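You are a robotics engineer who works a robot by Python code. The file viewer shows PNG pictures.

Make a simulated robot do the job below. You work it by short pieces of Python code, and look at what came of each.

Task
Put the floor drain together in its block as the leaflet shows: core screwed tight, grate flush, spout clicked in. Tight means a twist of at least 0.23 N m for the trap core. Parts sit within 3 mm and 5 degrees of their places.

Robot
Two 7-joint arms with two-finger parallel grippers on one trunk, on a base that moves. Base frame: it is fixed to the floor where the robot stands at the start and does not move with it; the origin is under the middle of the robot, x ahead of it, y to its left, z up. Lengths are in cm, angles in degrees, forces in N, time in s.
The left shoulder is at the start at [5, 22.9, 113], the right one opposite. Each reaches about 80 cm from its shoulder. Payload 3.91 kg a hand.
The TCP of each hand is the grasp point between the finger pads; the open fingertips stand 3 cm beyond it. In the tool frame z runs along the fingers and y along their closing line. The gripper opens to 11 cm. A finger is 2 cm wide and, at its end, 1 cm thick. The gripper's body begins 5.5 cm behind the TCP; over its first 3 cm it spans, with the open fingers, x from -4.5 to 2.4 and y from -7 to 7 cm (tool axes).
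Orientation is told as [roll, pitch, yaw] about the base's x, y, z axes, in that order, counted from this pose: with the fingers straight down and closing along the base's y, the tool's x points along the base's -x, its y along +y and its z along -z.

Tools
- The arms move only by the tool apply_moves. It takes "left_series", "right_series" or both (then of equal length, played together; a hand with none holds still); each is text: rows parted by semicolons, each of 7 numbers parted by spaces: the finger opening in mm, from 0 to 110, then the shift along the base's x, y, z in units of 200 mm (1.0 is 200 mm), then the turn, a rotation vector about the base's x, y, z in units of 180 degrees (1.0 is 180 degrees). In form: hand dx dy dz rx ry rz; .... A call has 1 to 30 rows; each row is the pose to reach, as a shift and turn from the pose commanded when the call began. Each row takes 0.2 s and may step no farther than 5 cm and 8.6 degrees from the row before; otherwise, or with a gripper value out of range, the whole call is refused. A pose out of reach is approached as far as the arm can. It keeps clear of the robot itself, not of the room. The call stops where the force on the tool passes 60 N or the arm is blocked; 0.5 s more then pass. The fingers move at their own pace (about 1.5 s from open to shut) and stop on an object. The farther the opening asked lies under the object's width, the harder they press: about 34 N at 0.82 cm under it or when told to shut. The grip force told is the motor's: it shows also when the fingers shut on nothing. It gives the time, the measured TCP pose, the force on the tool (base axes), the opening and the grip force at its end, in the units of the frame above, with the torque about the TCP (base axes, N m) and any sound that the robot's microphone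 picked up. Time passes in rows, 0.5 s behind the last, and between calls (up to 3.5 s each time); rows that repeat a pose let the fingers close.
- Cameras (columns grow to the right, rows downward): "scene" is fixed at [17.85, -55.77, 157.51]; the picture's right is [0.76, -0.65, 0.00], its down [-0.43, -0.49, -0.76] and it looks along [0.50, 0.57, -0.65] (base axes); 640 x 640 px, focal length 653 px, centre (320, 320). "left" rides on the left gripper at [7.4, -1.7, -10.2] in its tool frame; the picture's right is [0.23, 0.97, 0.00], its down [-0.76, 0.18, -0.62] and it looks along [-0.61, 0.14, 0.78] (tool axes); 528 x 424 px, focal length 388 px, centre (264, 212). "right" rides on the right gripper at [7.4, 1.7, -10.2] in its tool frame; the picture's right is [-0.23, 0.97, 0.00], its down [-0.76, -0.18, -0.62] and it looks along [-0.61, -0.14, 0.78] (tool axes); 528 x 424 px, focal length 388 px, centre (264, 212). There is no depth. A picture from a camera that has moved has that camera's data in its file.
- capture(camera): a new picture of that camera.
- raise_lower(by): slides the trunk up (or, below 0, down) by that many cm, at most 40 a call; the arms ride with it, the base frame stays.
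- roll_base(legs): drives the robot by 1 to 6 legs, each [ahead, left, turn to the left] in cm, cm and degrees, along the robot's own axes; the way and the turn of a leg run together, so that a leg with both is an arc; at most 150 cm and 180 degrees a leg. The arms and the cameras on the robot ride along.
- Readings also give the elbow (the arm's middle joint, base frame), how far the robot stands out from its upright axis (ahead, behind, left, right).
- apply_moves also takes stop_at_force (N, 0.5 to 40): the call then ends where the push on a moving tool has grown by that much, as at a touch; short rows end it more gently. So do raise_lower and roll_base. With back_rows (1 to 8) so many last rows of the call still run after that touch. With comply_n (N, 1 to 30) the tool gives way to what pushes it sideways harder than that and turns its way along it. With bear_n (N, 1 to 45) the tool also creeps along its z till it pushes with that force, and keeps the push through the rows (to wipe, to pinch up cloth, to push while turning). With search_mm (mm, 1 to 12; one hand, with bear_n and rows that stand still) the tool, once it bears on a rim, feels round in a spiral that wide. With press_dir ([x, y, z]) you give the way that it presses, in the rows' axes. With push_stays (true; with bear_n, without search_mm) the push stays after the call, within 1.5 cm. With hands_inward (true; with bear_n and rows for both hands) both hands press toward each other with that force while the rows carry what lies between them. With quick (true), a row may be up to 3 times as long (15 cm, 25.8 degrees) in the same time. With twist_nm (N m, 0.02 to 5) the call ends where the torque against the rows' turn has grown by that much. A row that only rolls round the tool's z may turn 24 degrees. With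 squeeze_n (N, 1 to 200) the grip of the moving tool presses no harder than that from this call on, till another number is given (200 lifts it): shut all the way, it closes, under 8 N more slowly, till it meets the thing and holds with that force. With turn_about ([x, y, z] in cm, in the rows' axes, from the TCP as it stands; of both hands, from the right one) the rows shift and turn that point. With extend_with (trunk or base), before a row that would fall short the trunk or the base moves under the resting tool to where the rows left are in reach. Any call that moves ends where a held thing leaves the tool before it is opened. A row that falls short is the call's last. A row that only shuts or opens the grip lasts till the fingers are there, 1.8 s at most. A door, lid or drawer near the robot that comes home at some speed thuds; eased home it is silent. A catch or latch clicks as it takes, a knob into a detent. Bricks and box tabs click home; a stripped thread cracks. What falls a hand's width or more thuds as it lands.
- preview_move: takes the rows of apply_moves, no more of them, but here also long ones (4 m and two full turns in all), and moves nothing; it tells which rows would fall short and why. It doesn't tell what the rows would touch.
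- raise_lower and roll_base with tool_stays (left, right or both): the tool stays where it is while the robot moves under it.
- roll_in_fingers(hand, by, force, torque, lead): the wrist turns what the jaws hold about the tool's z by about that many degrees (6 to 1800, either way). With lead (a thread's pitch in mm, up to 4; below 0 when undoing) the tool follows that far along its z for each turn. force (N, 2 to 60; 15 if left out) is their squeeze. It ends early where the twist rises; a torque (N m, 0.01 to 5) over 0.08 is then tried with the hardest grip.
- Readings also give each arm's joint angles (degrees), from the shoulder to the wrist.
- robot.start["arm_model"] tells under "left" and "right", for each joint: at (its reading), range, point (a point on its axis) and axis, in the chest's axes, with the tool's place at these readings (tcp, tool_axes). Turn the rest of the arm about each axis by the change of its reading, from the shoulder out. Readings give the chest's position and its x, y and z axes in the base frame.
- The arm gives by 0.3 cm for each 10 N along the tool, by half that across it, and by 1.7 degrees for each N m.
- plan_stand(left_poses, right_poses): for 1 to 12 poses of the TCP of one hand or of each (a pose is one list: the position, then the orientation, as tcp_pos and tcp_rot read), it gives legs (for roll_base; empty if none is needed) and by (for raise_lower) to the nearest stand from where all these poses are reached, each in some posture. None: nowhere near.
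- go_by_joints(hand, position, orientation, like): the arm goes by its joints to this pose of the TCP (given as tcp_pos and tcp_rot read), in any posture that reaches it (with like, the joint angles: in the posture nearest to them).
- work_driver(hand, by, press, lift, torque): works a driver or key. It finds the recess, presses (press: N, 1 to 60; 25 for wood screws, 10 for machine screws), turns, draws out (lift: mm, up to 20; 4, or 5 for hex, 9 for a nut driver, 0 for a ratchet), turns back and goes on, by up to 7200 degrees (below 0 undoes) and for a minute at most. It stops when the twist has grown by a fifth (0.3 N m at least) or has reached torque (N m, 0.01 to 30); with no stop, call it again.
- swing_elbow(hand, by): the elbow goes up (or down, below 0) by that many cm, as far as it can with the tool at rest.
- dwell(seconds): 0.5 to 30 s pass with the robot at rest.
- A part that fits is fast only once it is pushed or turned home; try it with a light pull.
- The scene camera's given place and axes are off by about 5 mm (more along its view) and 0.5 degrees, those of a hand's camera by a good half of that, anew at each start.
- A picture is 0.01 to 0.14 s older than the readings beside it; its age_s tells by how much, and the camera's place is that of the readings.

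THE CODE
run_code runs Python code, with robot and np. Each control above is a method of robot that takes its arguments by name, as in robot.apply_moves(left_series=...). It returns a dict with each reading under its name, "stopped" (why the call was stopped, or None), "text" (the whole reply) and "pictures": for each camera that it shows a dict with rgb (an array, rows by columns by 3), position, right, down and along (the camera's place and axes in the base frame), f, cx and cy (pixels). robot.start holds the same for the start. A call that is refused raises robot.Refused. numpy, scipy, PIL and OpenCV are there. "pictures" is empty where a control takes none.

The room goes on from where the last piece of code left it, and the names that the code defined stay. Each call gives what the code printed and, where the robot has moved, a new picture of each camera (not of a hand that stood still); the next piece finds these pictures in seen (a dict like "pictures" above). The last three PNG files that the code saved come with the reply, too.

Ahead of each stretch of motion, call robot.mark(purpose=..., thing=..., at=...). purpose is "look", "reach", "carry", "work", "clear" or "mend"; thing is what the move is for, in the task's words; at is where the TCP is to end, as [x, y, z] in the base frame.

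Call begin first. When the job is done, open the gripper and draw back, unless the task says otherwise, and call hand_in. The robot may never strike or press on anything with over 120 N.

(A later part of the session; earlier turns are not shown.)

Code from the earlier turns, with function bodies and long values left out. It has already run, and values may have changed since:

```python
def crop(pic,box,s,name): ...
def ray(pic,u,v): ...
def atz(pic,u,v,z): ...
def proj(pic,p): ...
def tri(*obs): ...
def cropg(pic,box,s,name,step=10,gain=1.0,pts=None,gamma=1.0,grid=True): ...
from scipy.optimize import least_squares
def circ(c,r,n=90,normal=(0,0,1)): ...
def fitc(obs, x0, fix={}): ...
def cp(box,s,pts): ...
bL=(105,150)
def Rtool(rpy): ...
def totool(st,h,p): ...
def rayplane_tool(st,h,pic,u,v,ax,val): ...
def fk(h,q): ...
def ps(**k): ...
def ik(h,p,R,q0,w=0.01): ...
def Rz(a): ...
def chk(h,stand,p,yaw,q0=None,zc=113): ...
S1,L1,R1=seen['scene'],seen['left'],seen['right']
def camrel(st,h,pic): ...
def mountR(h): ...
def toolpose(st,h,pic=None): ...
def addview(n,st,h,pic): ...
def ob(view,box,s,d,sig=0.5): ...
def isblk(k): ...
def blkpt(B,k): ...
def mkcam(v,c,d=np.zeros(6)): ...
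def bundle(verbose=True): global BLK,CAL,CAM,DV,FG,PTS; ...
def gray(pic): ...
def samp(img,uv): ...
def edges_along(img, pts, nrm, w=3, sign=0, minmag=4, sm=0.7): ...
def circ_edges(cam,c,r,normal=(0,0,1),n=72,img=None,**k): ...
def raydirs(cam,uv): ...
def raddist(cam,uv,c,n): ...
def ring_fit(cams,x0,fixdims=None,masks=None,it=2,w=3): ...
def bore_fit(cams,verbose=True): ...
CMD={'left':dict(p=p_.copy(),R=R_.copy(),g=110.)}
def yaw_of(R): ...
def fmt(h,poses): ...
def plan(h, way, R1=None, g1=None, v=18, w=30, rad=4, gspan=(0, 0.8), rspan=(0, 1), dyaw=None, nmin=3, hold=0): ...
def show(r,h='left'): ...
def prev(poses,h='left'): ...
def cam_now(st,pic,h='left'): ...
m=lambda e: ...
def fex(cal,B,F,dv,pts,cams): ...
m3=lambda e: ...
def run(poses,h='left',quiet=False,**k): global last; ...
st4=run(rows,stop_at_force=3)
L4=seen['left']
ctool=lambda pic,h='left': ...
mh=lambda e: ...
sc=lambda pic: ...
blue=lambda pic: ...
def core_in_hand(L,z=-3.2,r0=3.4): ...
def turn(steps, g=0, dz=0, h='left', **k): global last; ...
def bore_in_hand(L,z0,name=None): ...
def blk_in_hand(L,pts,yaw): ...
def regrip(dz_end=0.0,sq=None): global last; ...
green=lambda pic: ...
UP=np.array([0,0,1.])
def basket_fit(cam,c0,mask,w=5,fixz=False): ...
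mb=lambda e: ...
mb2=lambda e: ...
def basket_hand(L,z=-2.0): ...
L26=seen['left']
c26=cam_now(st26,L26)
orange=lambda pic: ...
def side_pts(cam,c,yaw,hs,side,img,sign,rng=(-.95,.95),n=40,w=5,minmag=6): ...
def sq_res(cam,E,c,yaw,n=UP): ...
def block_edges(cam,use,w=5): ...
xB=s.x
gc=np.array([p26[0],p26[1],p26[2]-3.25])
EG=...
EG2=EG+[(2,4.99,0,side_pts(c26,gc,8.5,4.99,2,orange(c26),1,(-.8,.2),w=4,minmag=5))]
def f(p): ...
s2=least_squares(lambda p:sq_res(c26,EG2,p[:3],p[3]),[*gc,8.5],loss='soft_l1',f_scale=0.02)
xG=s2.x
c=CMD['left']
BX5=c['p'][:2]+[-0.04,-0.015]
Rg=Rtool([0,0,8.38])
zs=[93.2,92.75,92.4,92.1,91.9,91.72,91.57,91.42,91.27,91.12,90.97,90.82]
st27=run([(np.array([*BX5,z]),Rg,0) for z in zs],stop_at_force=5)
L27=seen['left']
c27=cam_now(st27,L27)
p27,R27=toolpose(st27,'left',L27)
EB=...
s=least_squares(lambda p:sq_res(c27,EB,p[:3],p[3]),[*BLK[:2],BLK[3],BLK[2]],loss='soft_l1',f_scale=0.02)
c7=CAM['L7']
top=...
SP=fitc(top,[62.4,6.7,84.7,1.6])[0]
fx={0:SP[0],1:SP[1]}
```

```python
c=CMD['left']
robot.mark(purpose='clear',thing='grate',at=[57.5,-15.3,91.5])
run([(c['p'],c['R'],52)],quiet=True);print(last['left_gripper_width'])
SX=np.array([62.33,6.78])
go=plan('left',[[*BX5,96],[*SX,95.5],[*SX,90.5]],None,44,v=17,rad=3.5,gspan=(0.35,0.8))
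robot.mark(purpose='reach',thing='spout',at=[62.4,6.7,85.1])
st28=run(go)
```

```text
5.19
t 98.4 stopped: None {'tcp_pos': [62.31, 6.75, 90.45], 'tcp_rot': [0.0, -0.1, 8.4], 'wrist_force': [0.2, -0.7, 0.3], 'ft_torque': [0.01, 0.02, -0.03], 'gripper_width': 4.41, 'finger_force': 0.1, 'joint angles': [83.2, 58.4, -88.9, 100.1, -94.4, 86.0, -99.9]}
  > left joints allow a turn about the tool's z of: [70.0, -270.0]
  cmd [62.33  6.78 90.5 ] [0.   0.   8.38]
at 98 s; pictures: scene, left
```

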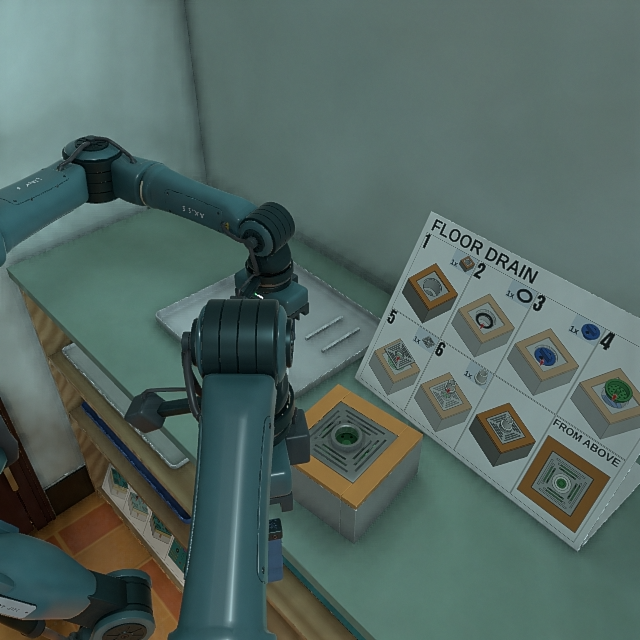

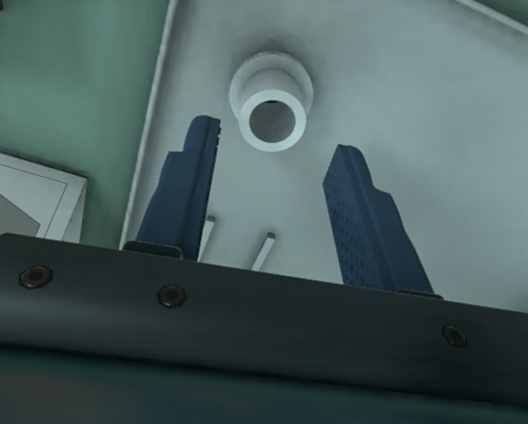

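```python
L28=seen['left'];S28=seen['scene'];c28=cam_now(st28,L28);p28,R28=toolpose(st28,'left',L28)
e,_=circ_edges(c28,[62.41,6.7,84.71],1.5,n=72,sign=-1,w=5,minmag=5);f=fitc([(c28,e)],[62.4,6.7,84.7,1.5],{2:84.71});print(f,p28)
e2,_=circ_edges(c28,[62.41,6.7,84.71],1.0,n=72,sign=1,w=5,minmag=5);print(fitc([(c28,e2)],[62.4,6.7,84.7,1.],{2:84.71}))
xs=f[0]
cropg(L28,(215,35,330,165),9,'a.png',gain=1.3,pts=np.r_[e,e2,proj(c28,circ([xs[0],xs[1],81.92],2.12,30))])
```

```text
(array([62.38,  6.71, 84.71,  1.51]), np.float64(0.021)) [62.378  6.754 90.474]
(array([62.38,  6.72, 84.71,  1.04]), np.float64(0.003))
at 98 s; pictures: a.png
```

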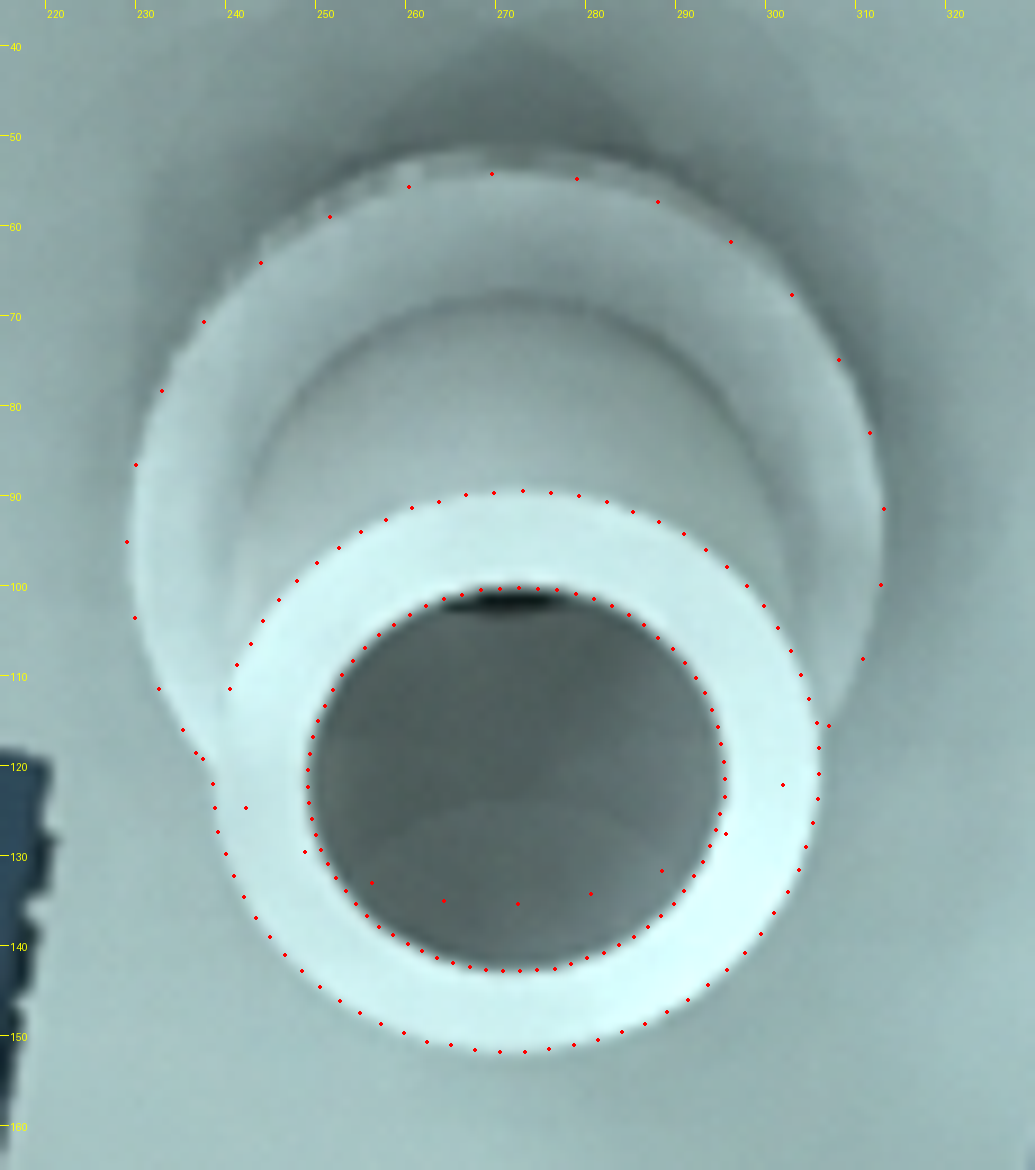

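```python
c=CMD['left'];t_=c['p'][:2]+[0.0,-0.04]
rows=plan('left',[[*t_,88.5],[*t_,85.12]],None,40,v=3.3,rad=1)
st29=run(rows,stop_at_force=4)
```

```text
t 101.5 stopped: None {'tcp_pos': [62.48, 6.65, 85.22], 'tcp_rot': [0.0, 0.0, 8.4], 'wrist_force': [0.4, 1.1, 0.3], 'ft_torque': [-0.02, 0.02, 0.02], 'gripper_width': 4.03, 'finger_force': 0.1, 'joint angles': [78.2, 56.7, -92.0, 97.2, -98.0, 79.1, -100.2]}
  > left joints allow a turn about the tool's z of: [70.0, -270.0]
  cmd [62.33  6.74 85.12] [0.   0.   8.38]
at 102 s; pictures: scene, left
```

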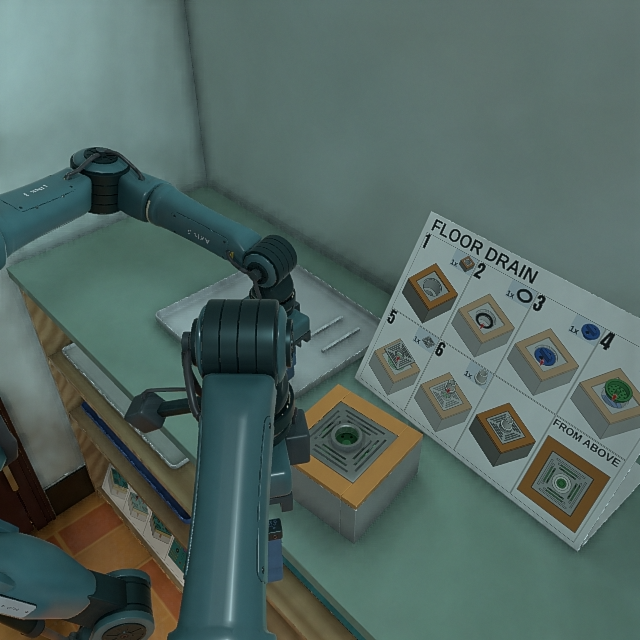

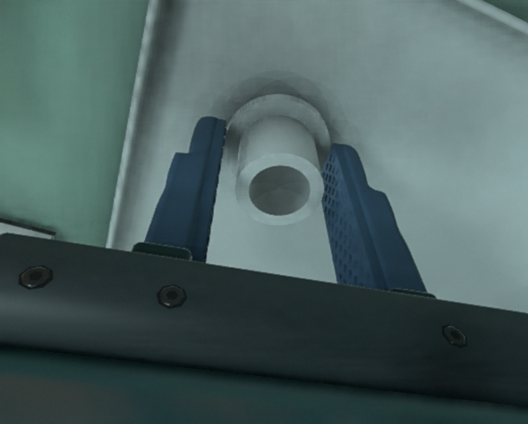

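```python
L29=seen['left'];c=CMD['left']
r=run([(c['p'],c['R'],0)]*2,squeeze_n=200)
if 2.6<r['left_gripper_width']<3.3:
    robot.mark(purpose='carry',thing='spout',at=[57.5,-15.3,93.2])
    rows=plan('left',[[*t_,98],[*BX5,98.7],[*BX5,96.3]],None,0,v=17,rad=4.5)
    st30=run(rows)
```

```text
t 102.3 stopped: None {'tcp_pos': [62.48, 6.64, 85.22], 'tcp_rot': [0.0, 0.0, 8.4], 'wrist_force': [0.1, 0.0, -0.3], 'ft_torque': [0.0, -0.01, 0.0], 'gripper_width': 2.91, 'finger_force': 34.2, 'joint angles': [78.2, 56.7, -92.0, 97.2, -98.0, 79.1, -100.2]}
  > left joints allow a turn about the tool's z of: [70.0, -270.0]
  cmd [62.33  6.74 85.12] [0.   0.   8.38]
t 105.6 stopped: None {'tcp_pos': [57.4, -15.32, 96.21], 'tcp_rot': [0.0, 0.0, 8.4], 'wrist_force': [-0.3, -0.5, 0.0], 'ft_torque': [-0.02, 0.03, -0.01], 'gripper_width': 2.91, 'finger_force': 33.4, 'joint angles': [89.5, 20.6, -87.0, 76.4, -91.1, 92.7, -85.8]}
  > left joints allow a turn about the tool's z of: [80.0, -250.0]
  cmd [ 57.31 -15.24  96.3 ] [0.   0.   8.38]
at 106 s; pictures: scene, left
```

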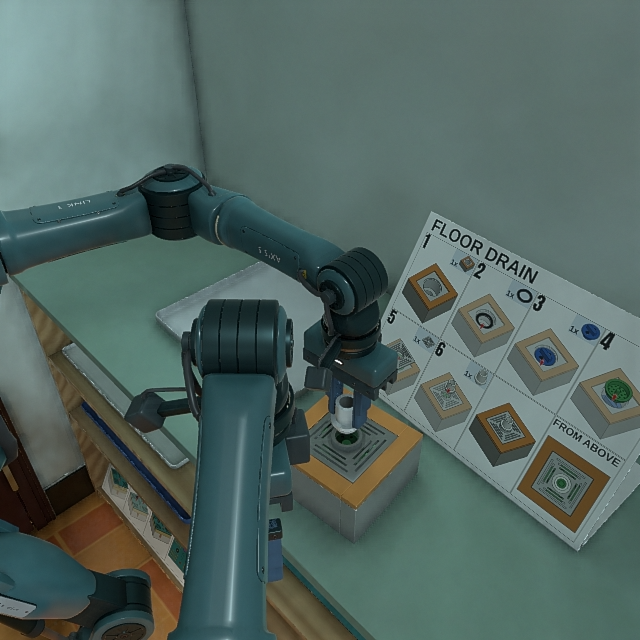

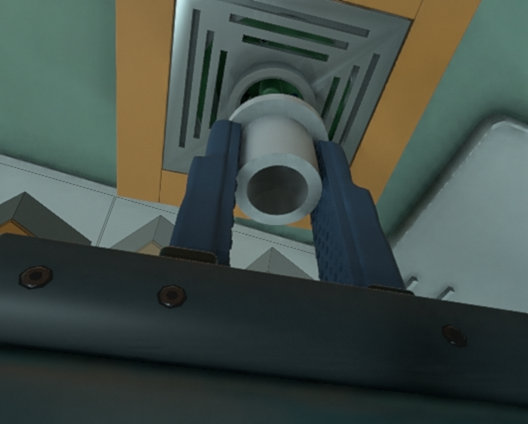

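```python
L30=seen['left'];S30=seen['scene'];c30=cam_now(st30,L30);p30,R30=toolpose(st30,'left',L30)
EB=block_edges(c30,[(0,'o',(-.95,-.65)),(0,'o',(-.15,.4)),(1,'o',(-.4,.9)),(3,'o',(-.6,.95)),(1,'i',(-.9,.2)),(3,'i',(-.8,.9))])
s=least_squares(lambda p:sq_res(c30,EB,p[:3],p[3]),[*BLK[:2],BLK[3],BLK[2]],loss='soft_l1',f_scale=0.02);xB=s.x;print('block',xB,np.median(np.abs(s.fun)),'tool',p30)
zc=xB[2]+1.12
e,_=circ_edges(c30,[xB[0],xB[1],zc],2.11,n=90,sign=-1,w=3,minmag=2);e=e[e[:,1]<95];fc=fitc([(c30,e)],[*xB[:2],zc,2.11],{2:zc,3:2.105});print('collar',fc)
ei,_=circ_edges(c30,[xB[0],xB[1],zc-.15],1.58,n=90,sign=1,w=3,minmag=5);ei=ei[ei[:,1]<92];print('hole',fitc([(c30,ei)],[*xB[:2],zc-.15,1.58],{2:zc-.15}))
et,_=circ_edges(c30,[p30[0],p30[1],p30[2]-.45],1.04,n=72,sign=1,w=5,minmag=5);ft=fitc([(c30,et)],[*p30[:2],p30[2]-.45,1.04],{3:1.04});print('tube top',ft)
ef,_=circ_edges(c30,[p30[0],p30[1],ft[0][2]-2.79],2.12,n=90,sign=-1,w=3,minmag=3);ef=ef[ef[:,1]<118];print('flange',fitc([(c30,ef)],[*p30[:2],p30[2]-3.2,2.12],{2:ft[0][2]-2.79,3:2.12}))
cropg(L30,(205,45,345,235),6,'a.png',gain=1.6,pts=np.r_[e,ei,et,ef])
cropg(S30,(315,385,380,460),12,'b.png',gain=1.6,step=5)
```

```text
block [ 57.448 -15.263  88.244   8.303] 0.004983678709765904 tool [ 57.384 -15.298  96.242]
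collar (array([ 57.41, -15.3 ,  89.36,   2.1 ]), np.float64(0.012))
hole (array([ 57.41, -15.3 ,  89.21,   1.58]), np.float64(0.006))
tube top (array([ 57.31, -15.28,  95.84,   1.04]), np.float64(0.003))
flange (array([ 57.31, -15.3 ,  93.05,   2.12]), np.float64(0.002))
at 106 s; pictures: a.png, b.png
```

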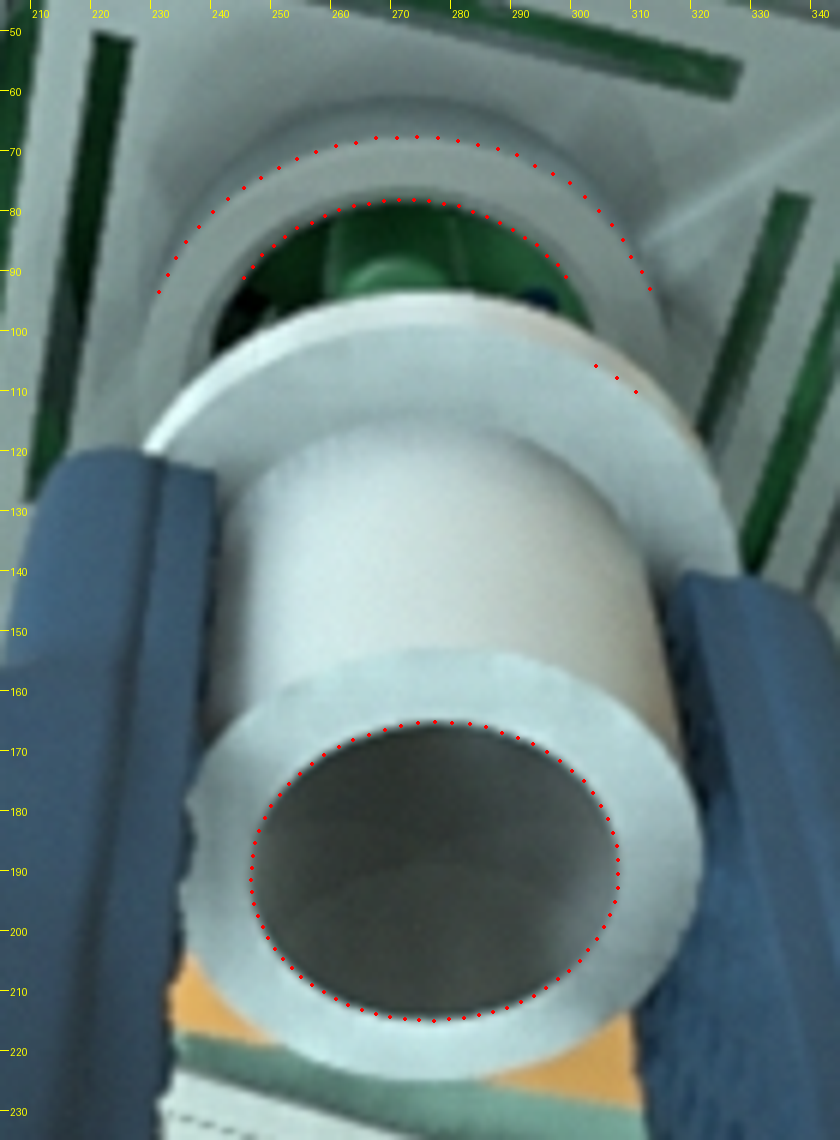

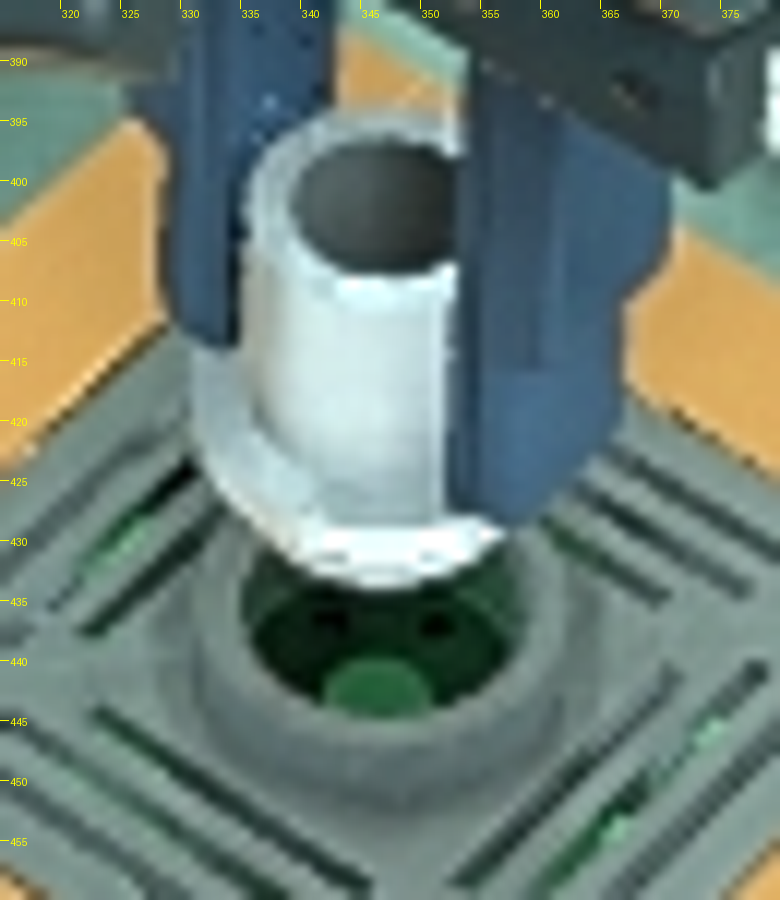

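```python
c=CMD['left'];BX6=c['p'][:2]+[0.10,-0.01]
zs=[95.8,95.3,94.85,94.5,94.25,94.05,93.85,93.68,93.52,93.37,93.22,93.07,92.92,92.8]
st31=run([(np.array([*BX6,z]),c['R'],0) for z in zs],stop_at_force=4)
```

```text
t 109.0 stopped: stopped in row 14 (left hand): the force on the tool changed by as much as was asked; the commanded pose now lies on the row's line, as far along as the tool got {'tcp_pos': [57.55, -15.35, 93.05], 'tcp_rot': [0.0, 0.0, 8.4], 'wrist_force': [0.4, -0.3, -0.5], 'ft_torque': [-0.03, -0.04, 0.02], 'gripper_width': 2.91, 'finger_force': 34.6, 'joint angles': [86.6, 20.6, -88.4, 76.1, -93.2, 89.6, -86.1]}
  > left joints allow a turn about the tool's z of: [80.0, -260.0]
  > heard: snap
  > stopped in row 14 (left hand): the force on the tool changed by as much as was asked; the commanded pose now lies on the row's line, as far along as the tool got
  cmd [ 57.41 -15.24  93.05] [0.   0.   8.38]
at 109 s; pictures: scene, left
```

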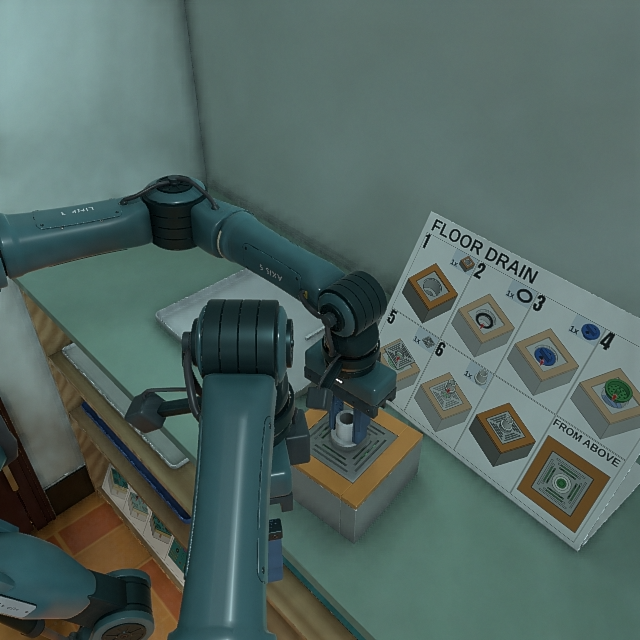

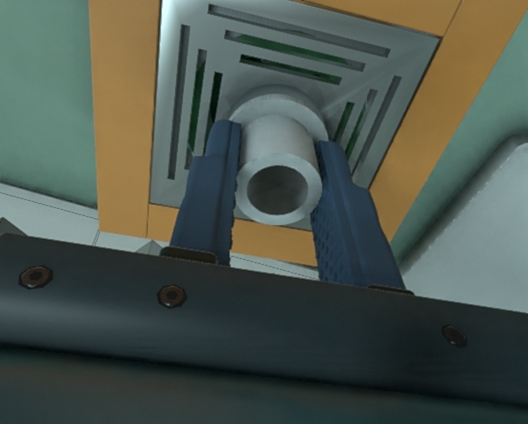

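```python
L31=seen['left'];c=CMD['left'];p0=c['p'].copy()
robot.mark(purpose='work',thing='spout',at=[57.5,-15.3,93.0])
st32=run([(p0+[0,0,dz],c['R'],0) for dz in (-0.15,-0.3,-0.45,-0.45,-0.45)])
print(st32.get('left_mean force'))
L32=robot.capture(camera='left')['pictures']['left']
st33=run([(p0+[0,0,dz],c['R'],0) for dz in (-0.2,0.05,0.2,0.27,0.27,0.27,0.27)])
print(st33.get('left_mean force'))
L33=robot.capture(camera='left')['pictures']['left']
def heights(L):
    ct=ctool(L);B0=BLK.copy()
    E=[(sd,BLK[4],0,side_pts(ct,[0,0,-4.8],0,BLK[4],sd,orange(ct),-1,rg,w=6,minmag=10)) for sd,rg in [(0,(-.95,-.72)),(0,(-.2,.4)),(1,(-.2,.9)),(3,(-.8,.95))]]
    s=least_squares(lambda p:sq_res(ct,E,p[:3],p[3]),[0,0,-4.8,0],loss='soft_l1',f_scale=0.02)
    et,_=circ_edges(ct,[0,0,-.42],1.04,n=72,sign=1,w=5,minmag=5);ft=least_squares(lambda p:raddist(ct,et,p,UP)-1.04,[0,0,-.4]).x
    return s.x,ft
for L in (L31,L32,L33): print(heights(L))
a=np.concatenate([L31['rgb'][0:130,140:460],L32['rgb'][0:130,140:460],L33['rgb'][0:130,140:460]]);cropg(a,(0,0,320,390),3.3,'a.png',gain=1.6,grid=False)
```

```text
t 110.1 stopped: None {'tcp_pos': [57.54, -15.36, 93.05], 'tcp_rot': [0.0, 0.0, 8.5], 'wrist_force': [0.6, 1.7, 7.7], 'ft_torque': [0.07, 0.04, 0.0], 'gripper_width': 2.91, 'finger_force': 34.2, 'joint angles': [86.6, 20.5, -88.4, 76.0, -93.2, 89.6, -86.2]}
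  > left joints allow a turn about the tool's z of: [80.0, -260.0]
  cmd [ 57.41 -15.24  92.6 ] [0.   0.   8.38]
[0.18, 1.35, 7.67]
t 111.6 stopped: None {'tcp_pos': [57.58, -15.43, 93.34], 'tcp_rot': [-0.1, 0.1, 8.5], 'wrist_force': [-0.1, 0.2, -3.5], 'ft_torque': [0.02, 0.0, 0.02], 'gripper_width': 2.91, 'finger_force': 34.5, 'joint angles': [86.8, 20.6, -88.3, 76.2, -93.0, 89.9, -86.1]}
  > left joints allow a turn about the tool's z of: [80.0, -260.0]
  cmd [ 57.41 -15.24  93.32] [0.   0.   8.38]
[-0.13, 0.07, -3.3]
(array([-0.073,  0.042, -4.743, -0.014]), array([-0.075,  0.029, -0.401]))
(array([-0.067,  0.058, -4.741, -0.05 ]), array([-0.077,  0.031, -0.398]))
(array([-0.042,  0.051, -4.979, -0.017]), array([-0.075,  0.029, -0.401]))
at 112 s; pictures: scene, a.png
```

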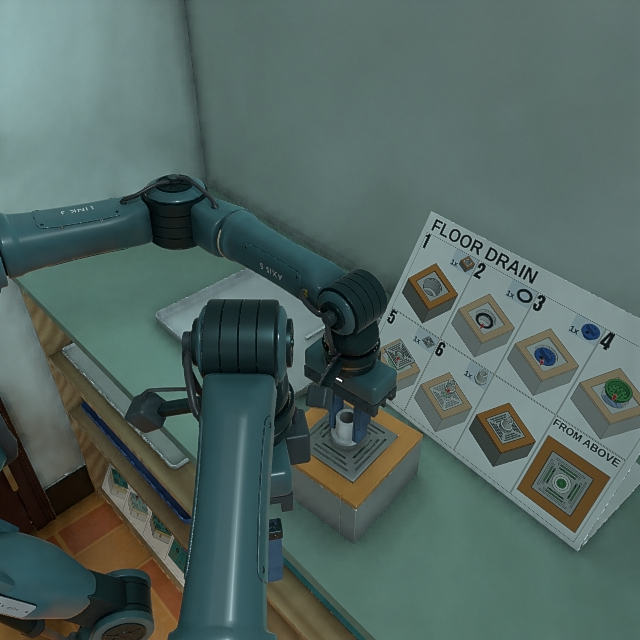

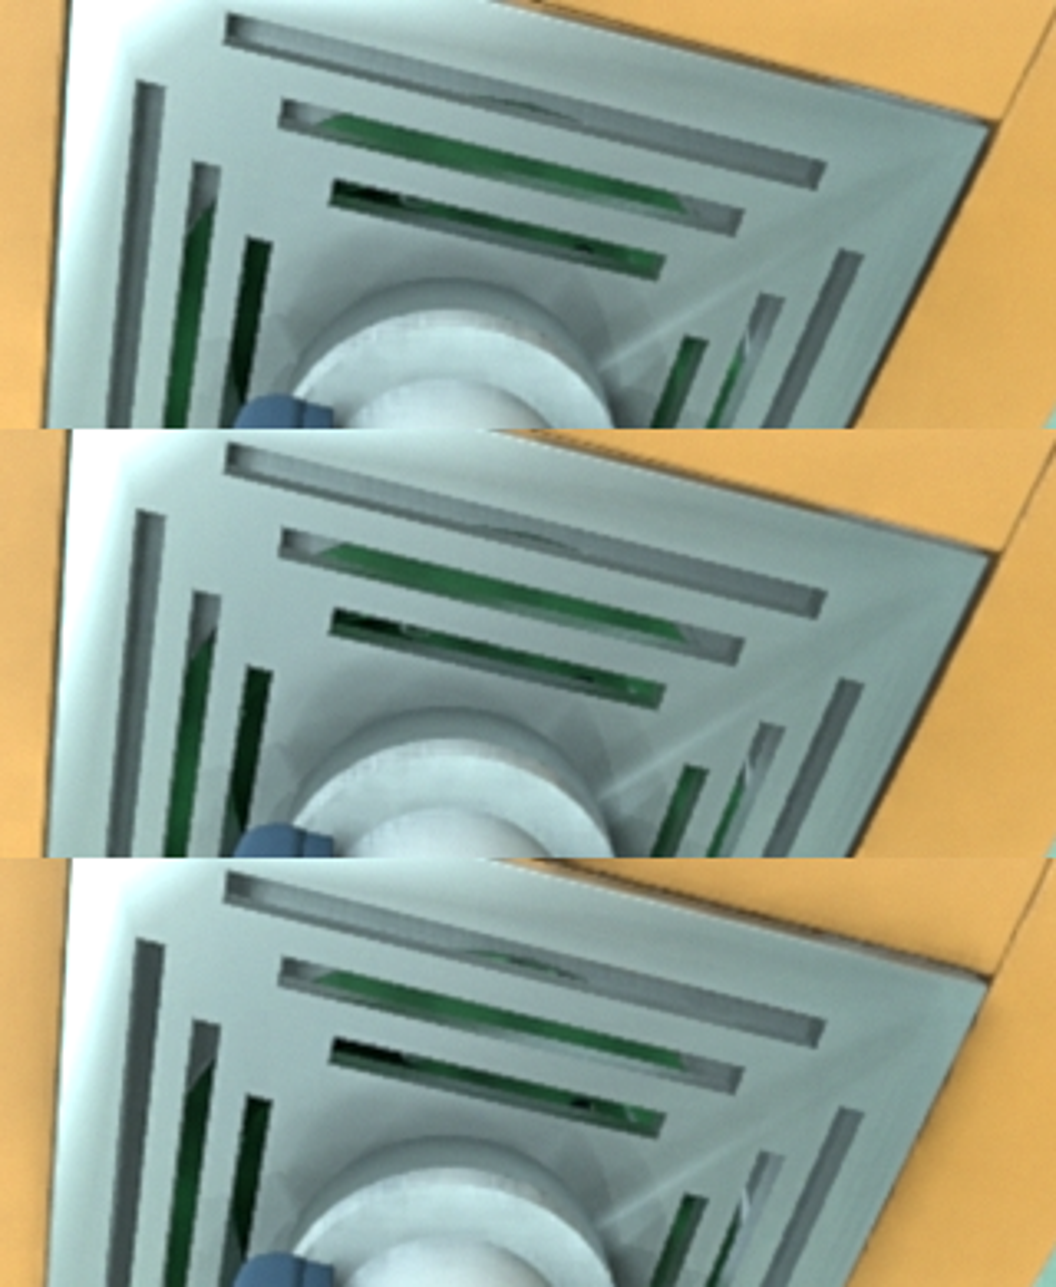

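```python
c=CMD['left']
st34=run([(p0+[0,0,dz],c['R'],0) for dz in (0.1,-0.1,-0.3,-0.5,-0.7,-0.7,-0.7)])
print(st34.get('left_mean force'))
L34=robot.capture(camera='left')['pictures']['left'];print(heights(L34))
cropg(L34,(120,0,480,270),3.3,'a.png',gain=1.6,grid=False)
```

```text
t 113.1 stopped: None {'tcp_pos': [57.62, -15.32, 92.99], 'tcp_rot': [-0.1, 0.0, 8.5], 'wrist_force': [-0.5, 1.7, 10.7], 'ft_torque': [0.13, 0.03, 0.01], 'gripper_width': 2.91, 'finger_force': 33.9, 'joint angles': [86.5, 20.5, -88.4, 75.9, -93.2, 89.6, -86.2]}
  > left joints allow a turn about the tool's z of: [80.0, -260.0]
  cmd [ 57.41 -15.24  92.35] [0.   0.   8.38]
[-0.22, 1.49, 10.34]
(array([-0.082,  0.048, -4.741, -0.046]), array([-0.076,  0.032, -0.399]))
at 113 s; pictures: scene, a.png
```

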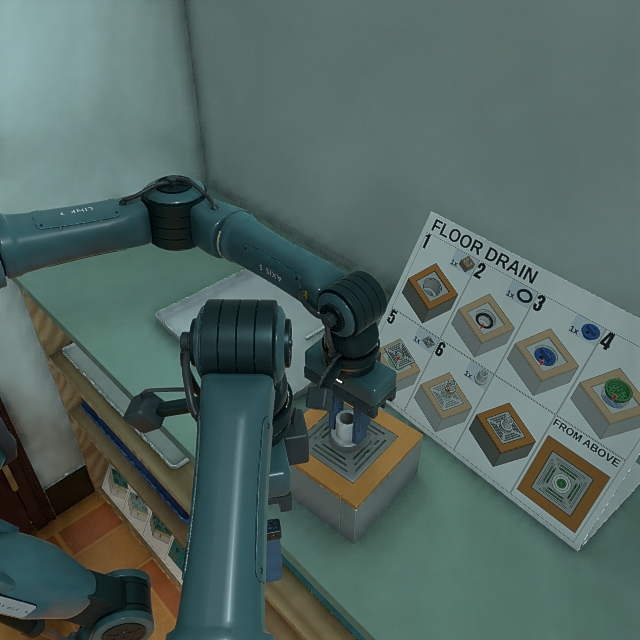

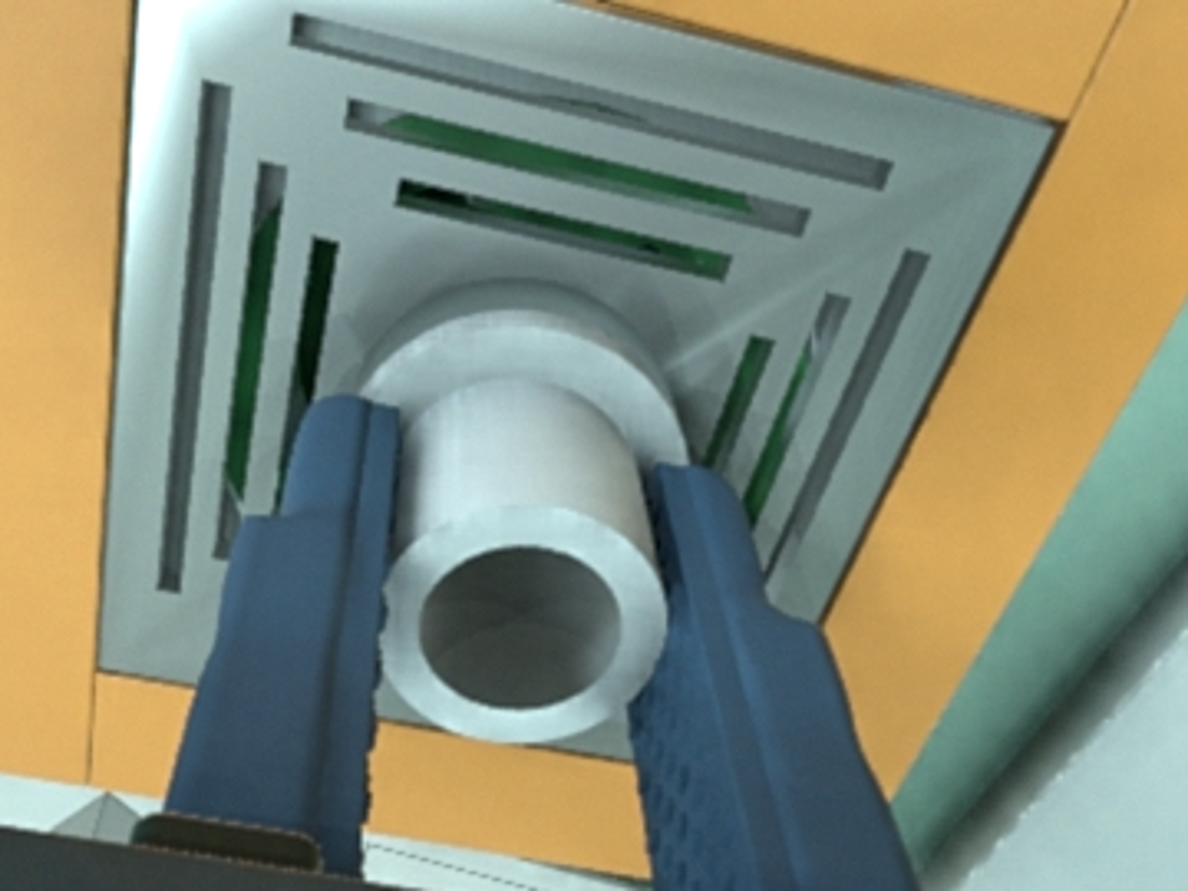

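```python
c=CMD['left']
robot.mark(purpose='clear',thing='spout',at=[52,-9,107])
run([(p0+[0,0,-0.35],c['R'],0),(p0+[0,0,-0.08],c['R'],0),(p0+[0,0,-0.08],c['R'],46)],quiet=True);print(last['left_gripper_width'],last['left_wrist_force'])
go=plan('left',[[*BX6,104],[52,-9,107]],None,90,v=14,rad=3,gspan=(0.1,0.9))
st35=run(go)
```

```text
4.58 [0.3, 0.1, 0.5]
t 116.4 stopped: None {'tcp_pos': [52.1, -9.02, 107.11], 'tcp_rot': [-0.2, -0.1, 8.6], 'wrist_force': [-0.4, -1.2, -0.1], 'ft_torque': [0.03, 0.01, -0.01], 'gripper_width': 9.04, 'finger_force': 0.1, 'joint angles': [99.7, 30.9, -81.3, 96.1, -80.2, 102.5, -74.7]}
  > left joints allow a turn about the tool's z of: [90.0, -250.0]
  cmd [ 52.  -9. 107.] [0.   0.   8.38]
at 116 s; pictures: scene, left
```

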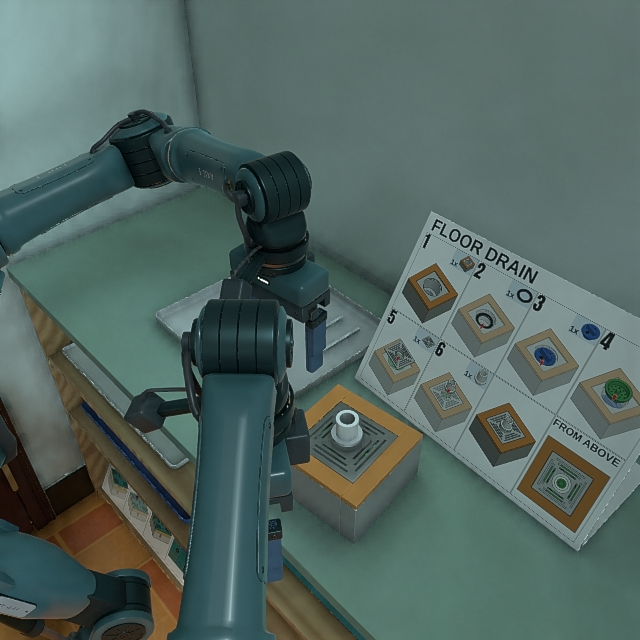

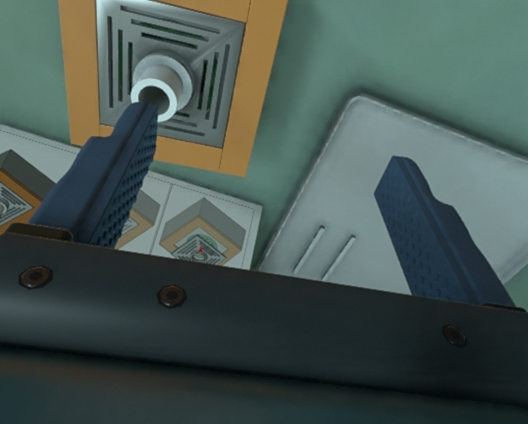

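```python
L35=seen['left'];S35=seen['scene'];c35=cam_now(st35,L35)
print('spout top',tri((c35,153.8,100),(sc(S35),346.7,417.5)),'expected z',88.27+1.12+3.3)
cropg(S35,(295,375,430,520),8,'a.png',gain=1.5)
cropg(L35,(50,0,295,185),5,'b.png',gain=1.4)
d=np.abs(S35['rgb'].astype(float)-S1['rgb']).mean(2);cropg(np.repeat(np.clip(d*4,0,255)[...,None],3,2).astype(np.uint8),(140,190,640,570),2,'c.png',grid=False)
```

```text
spout top (array([ 57.37, -15.34,  92.91]), [0.02, 0.02]) expected z 92.69
at 116 s; pictures: a.png, b.png, c.png
```

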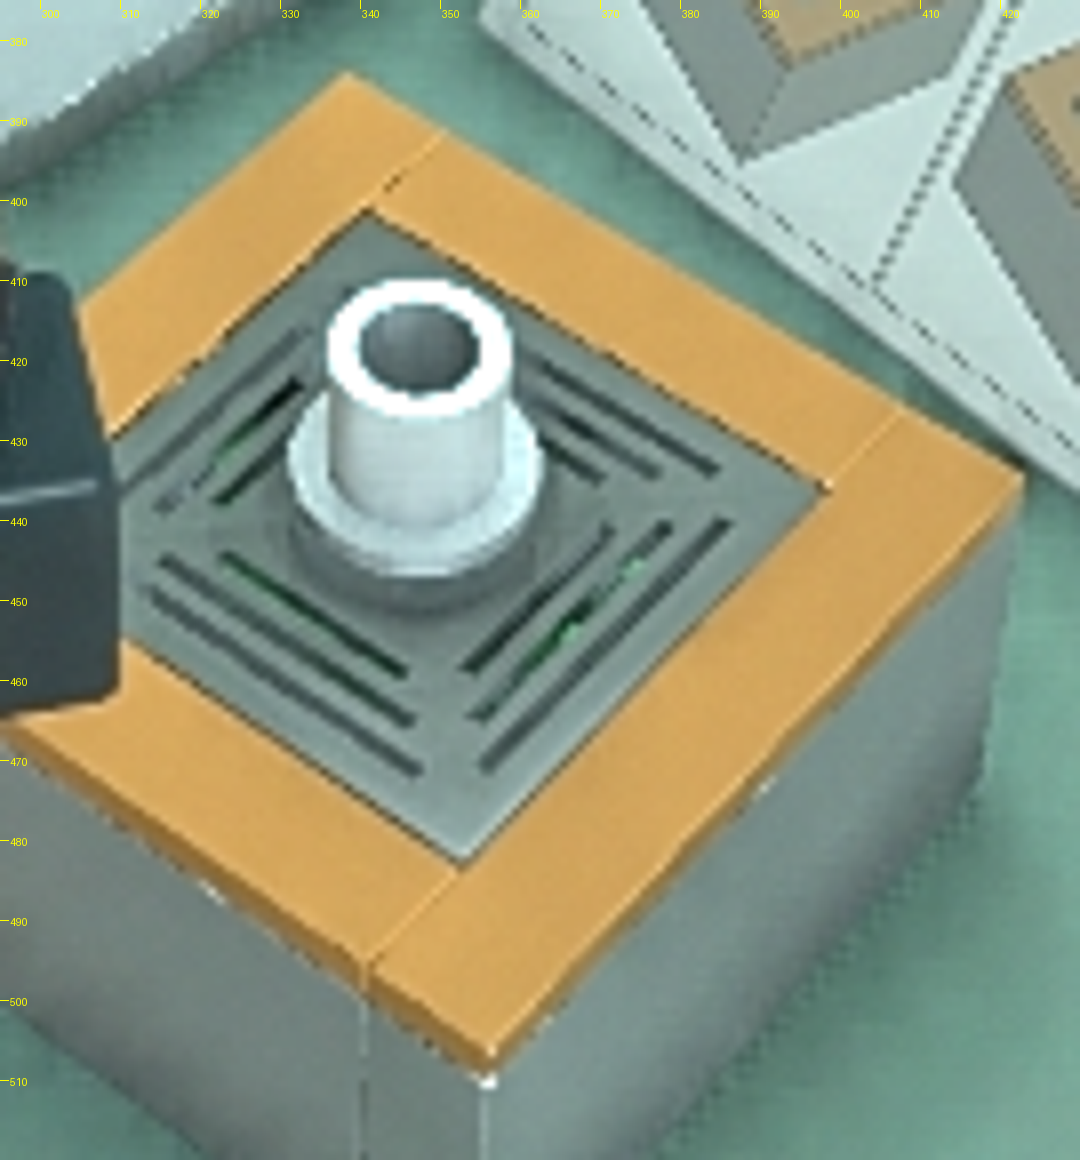

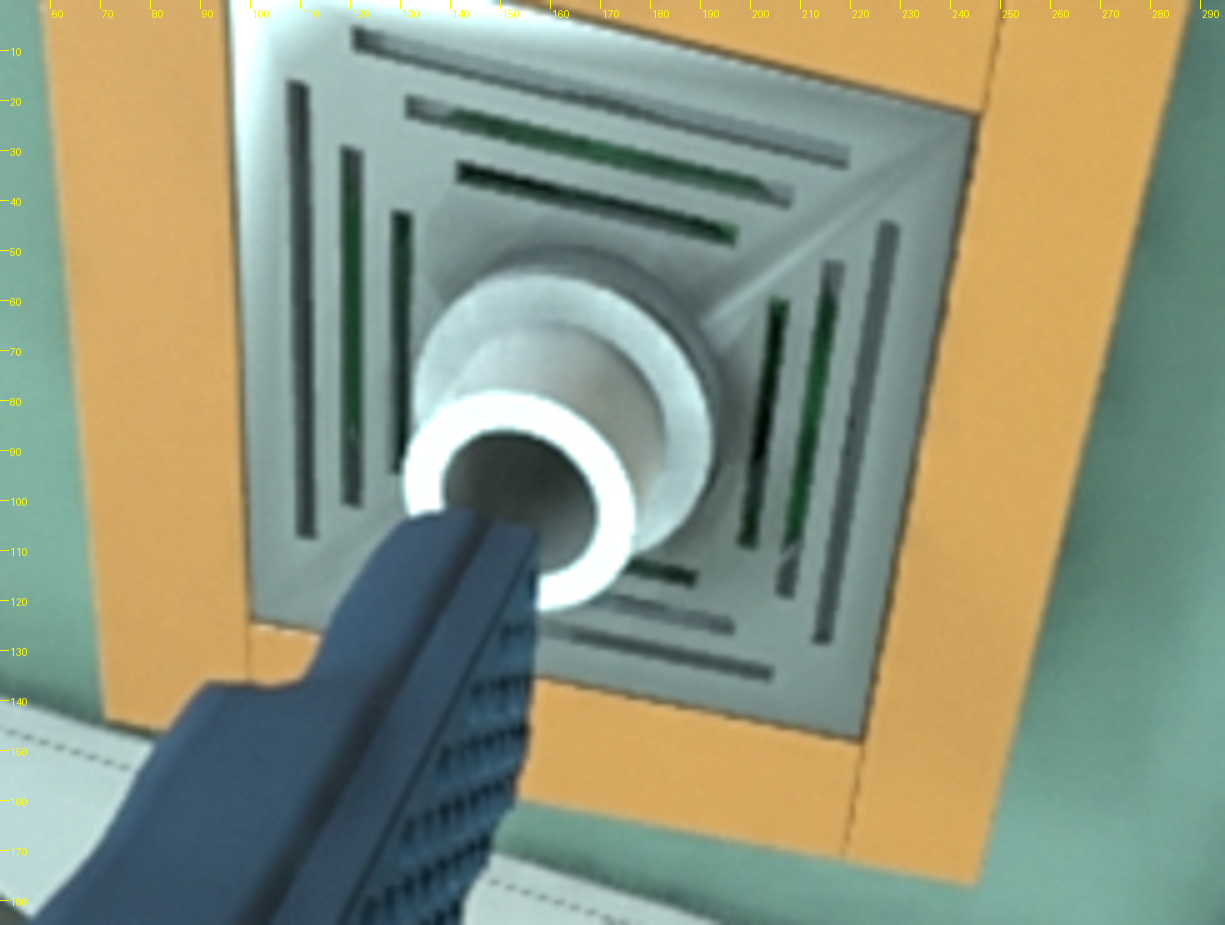

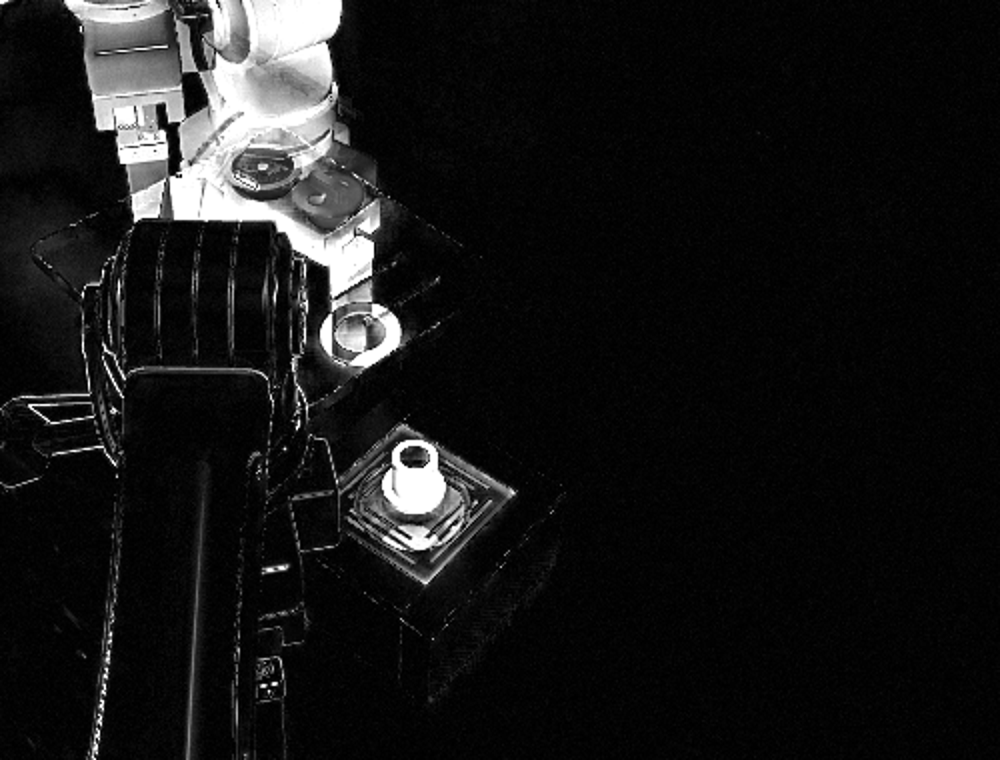

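Request:
hand_in()

```text
Handed in.
```

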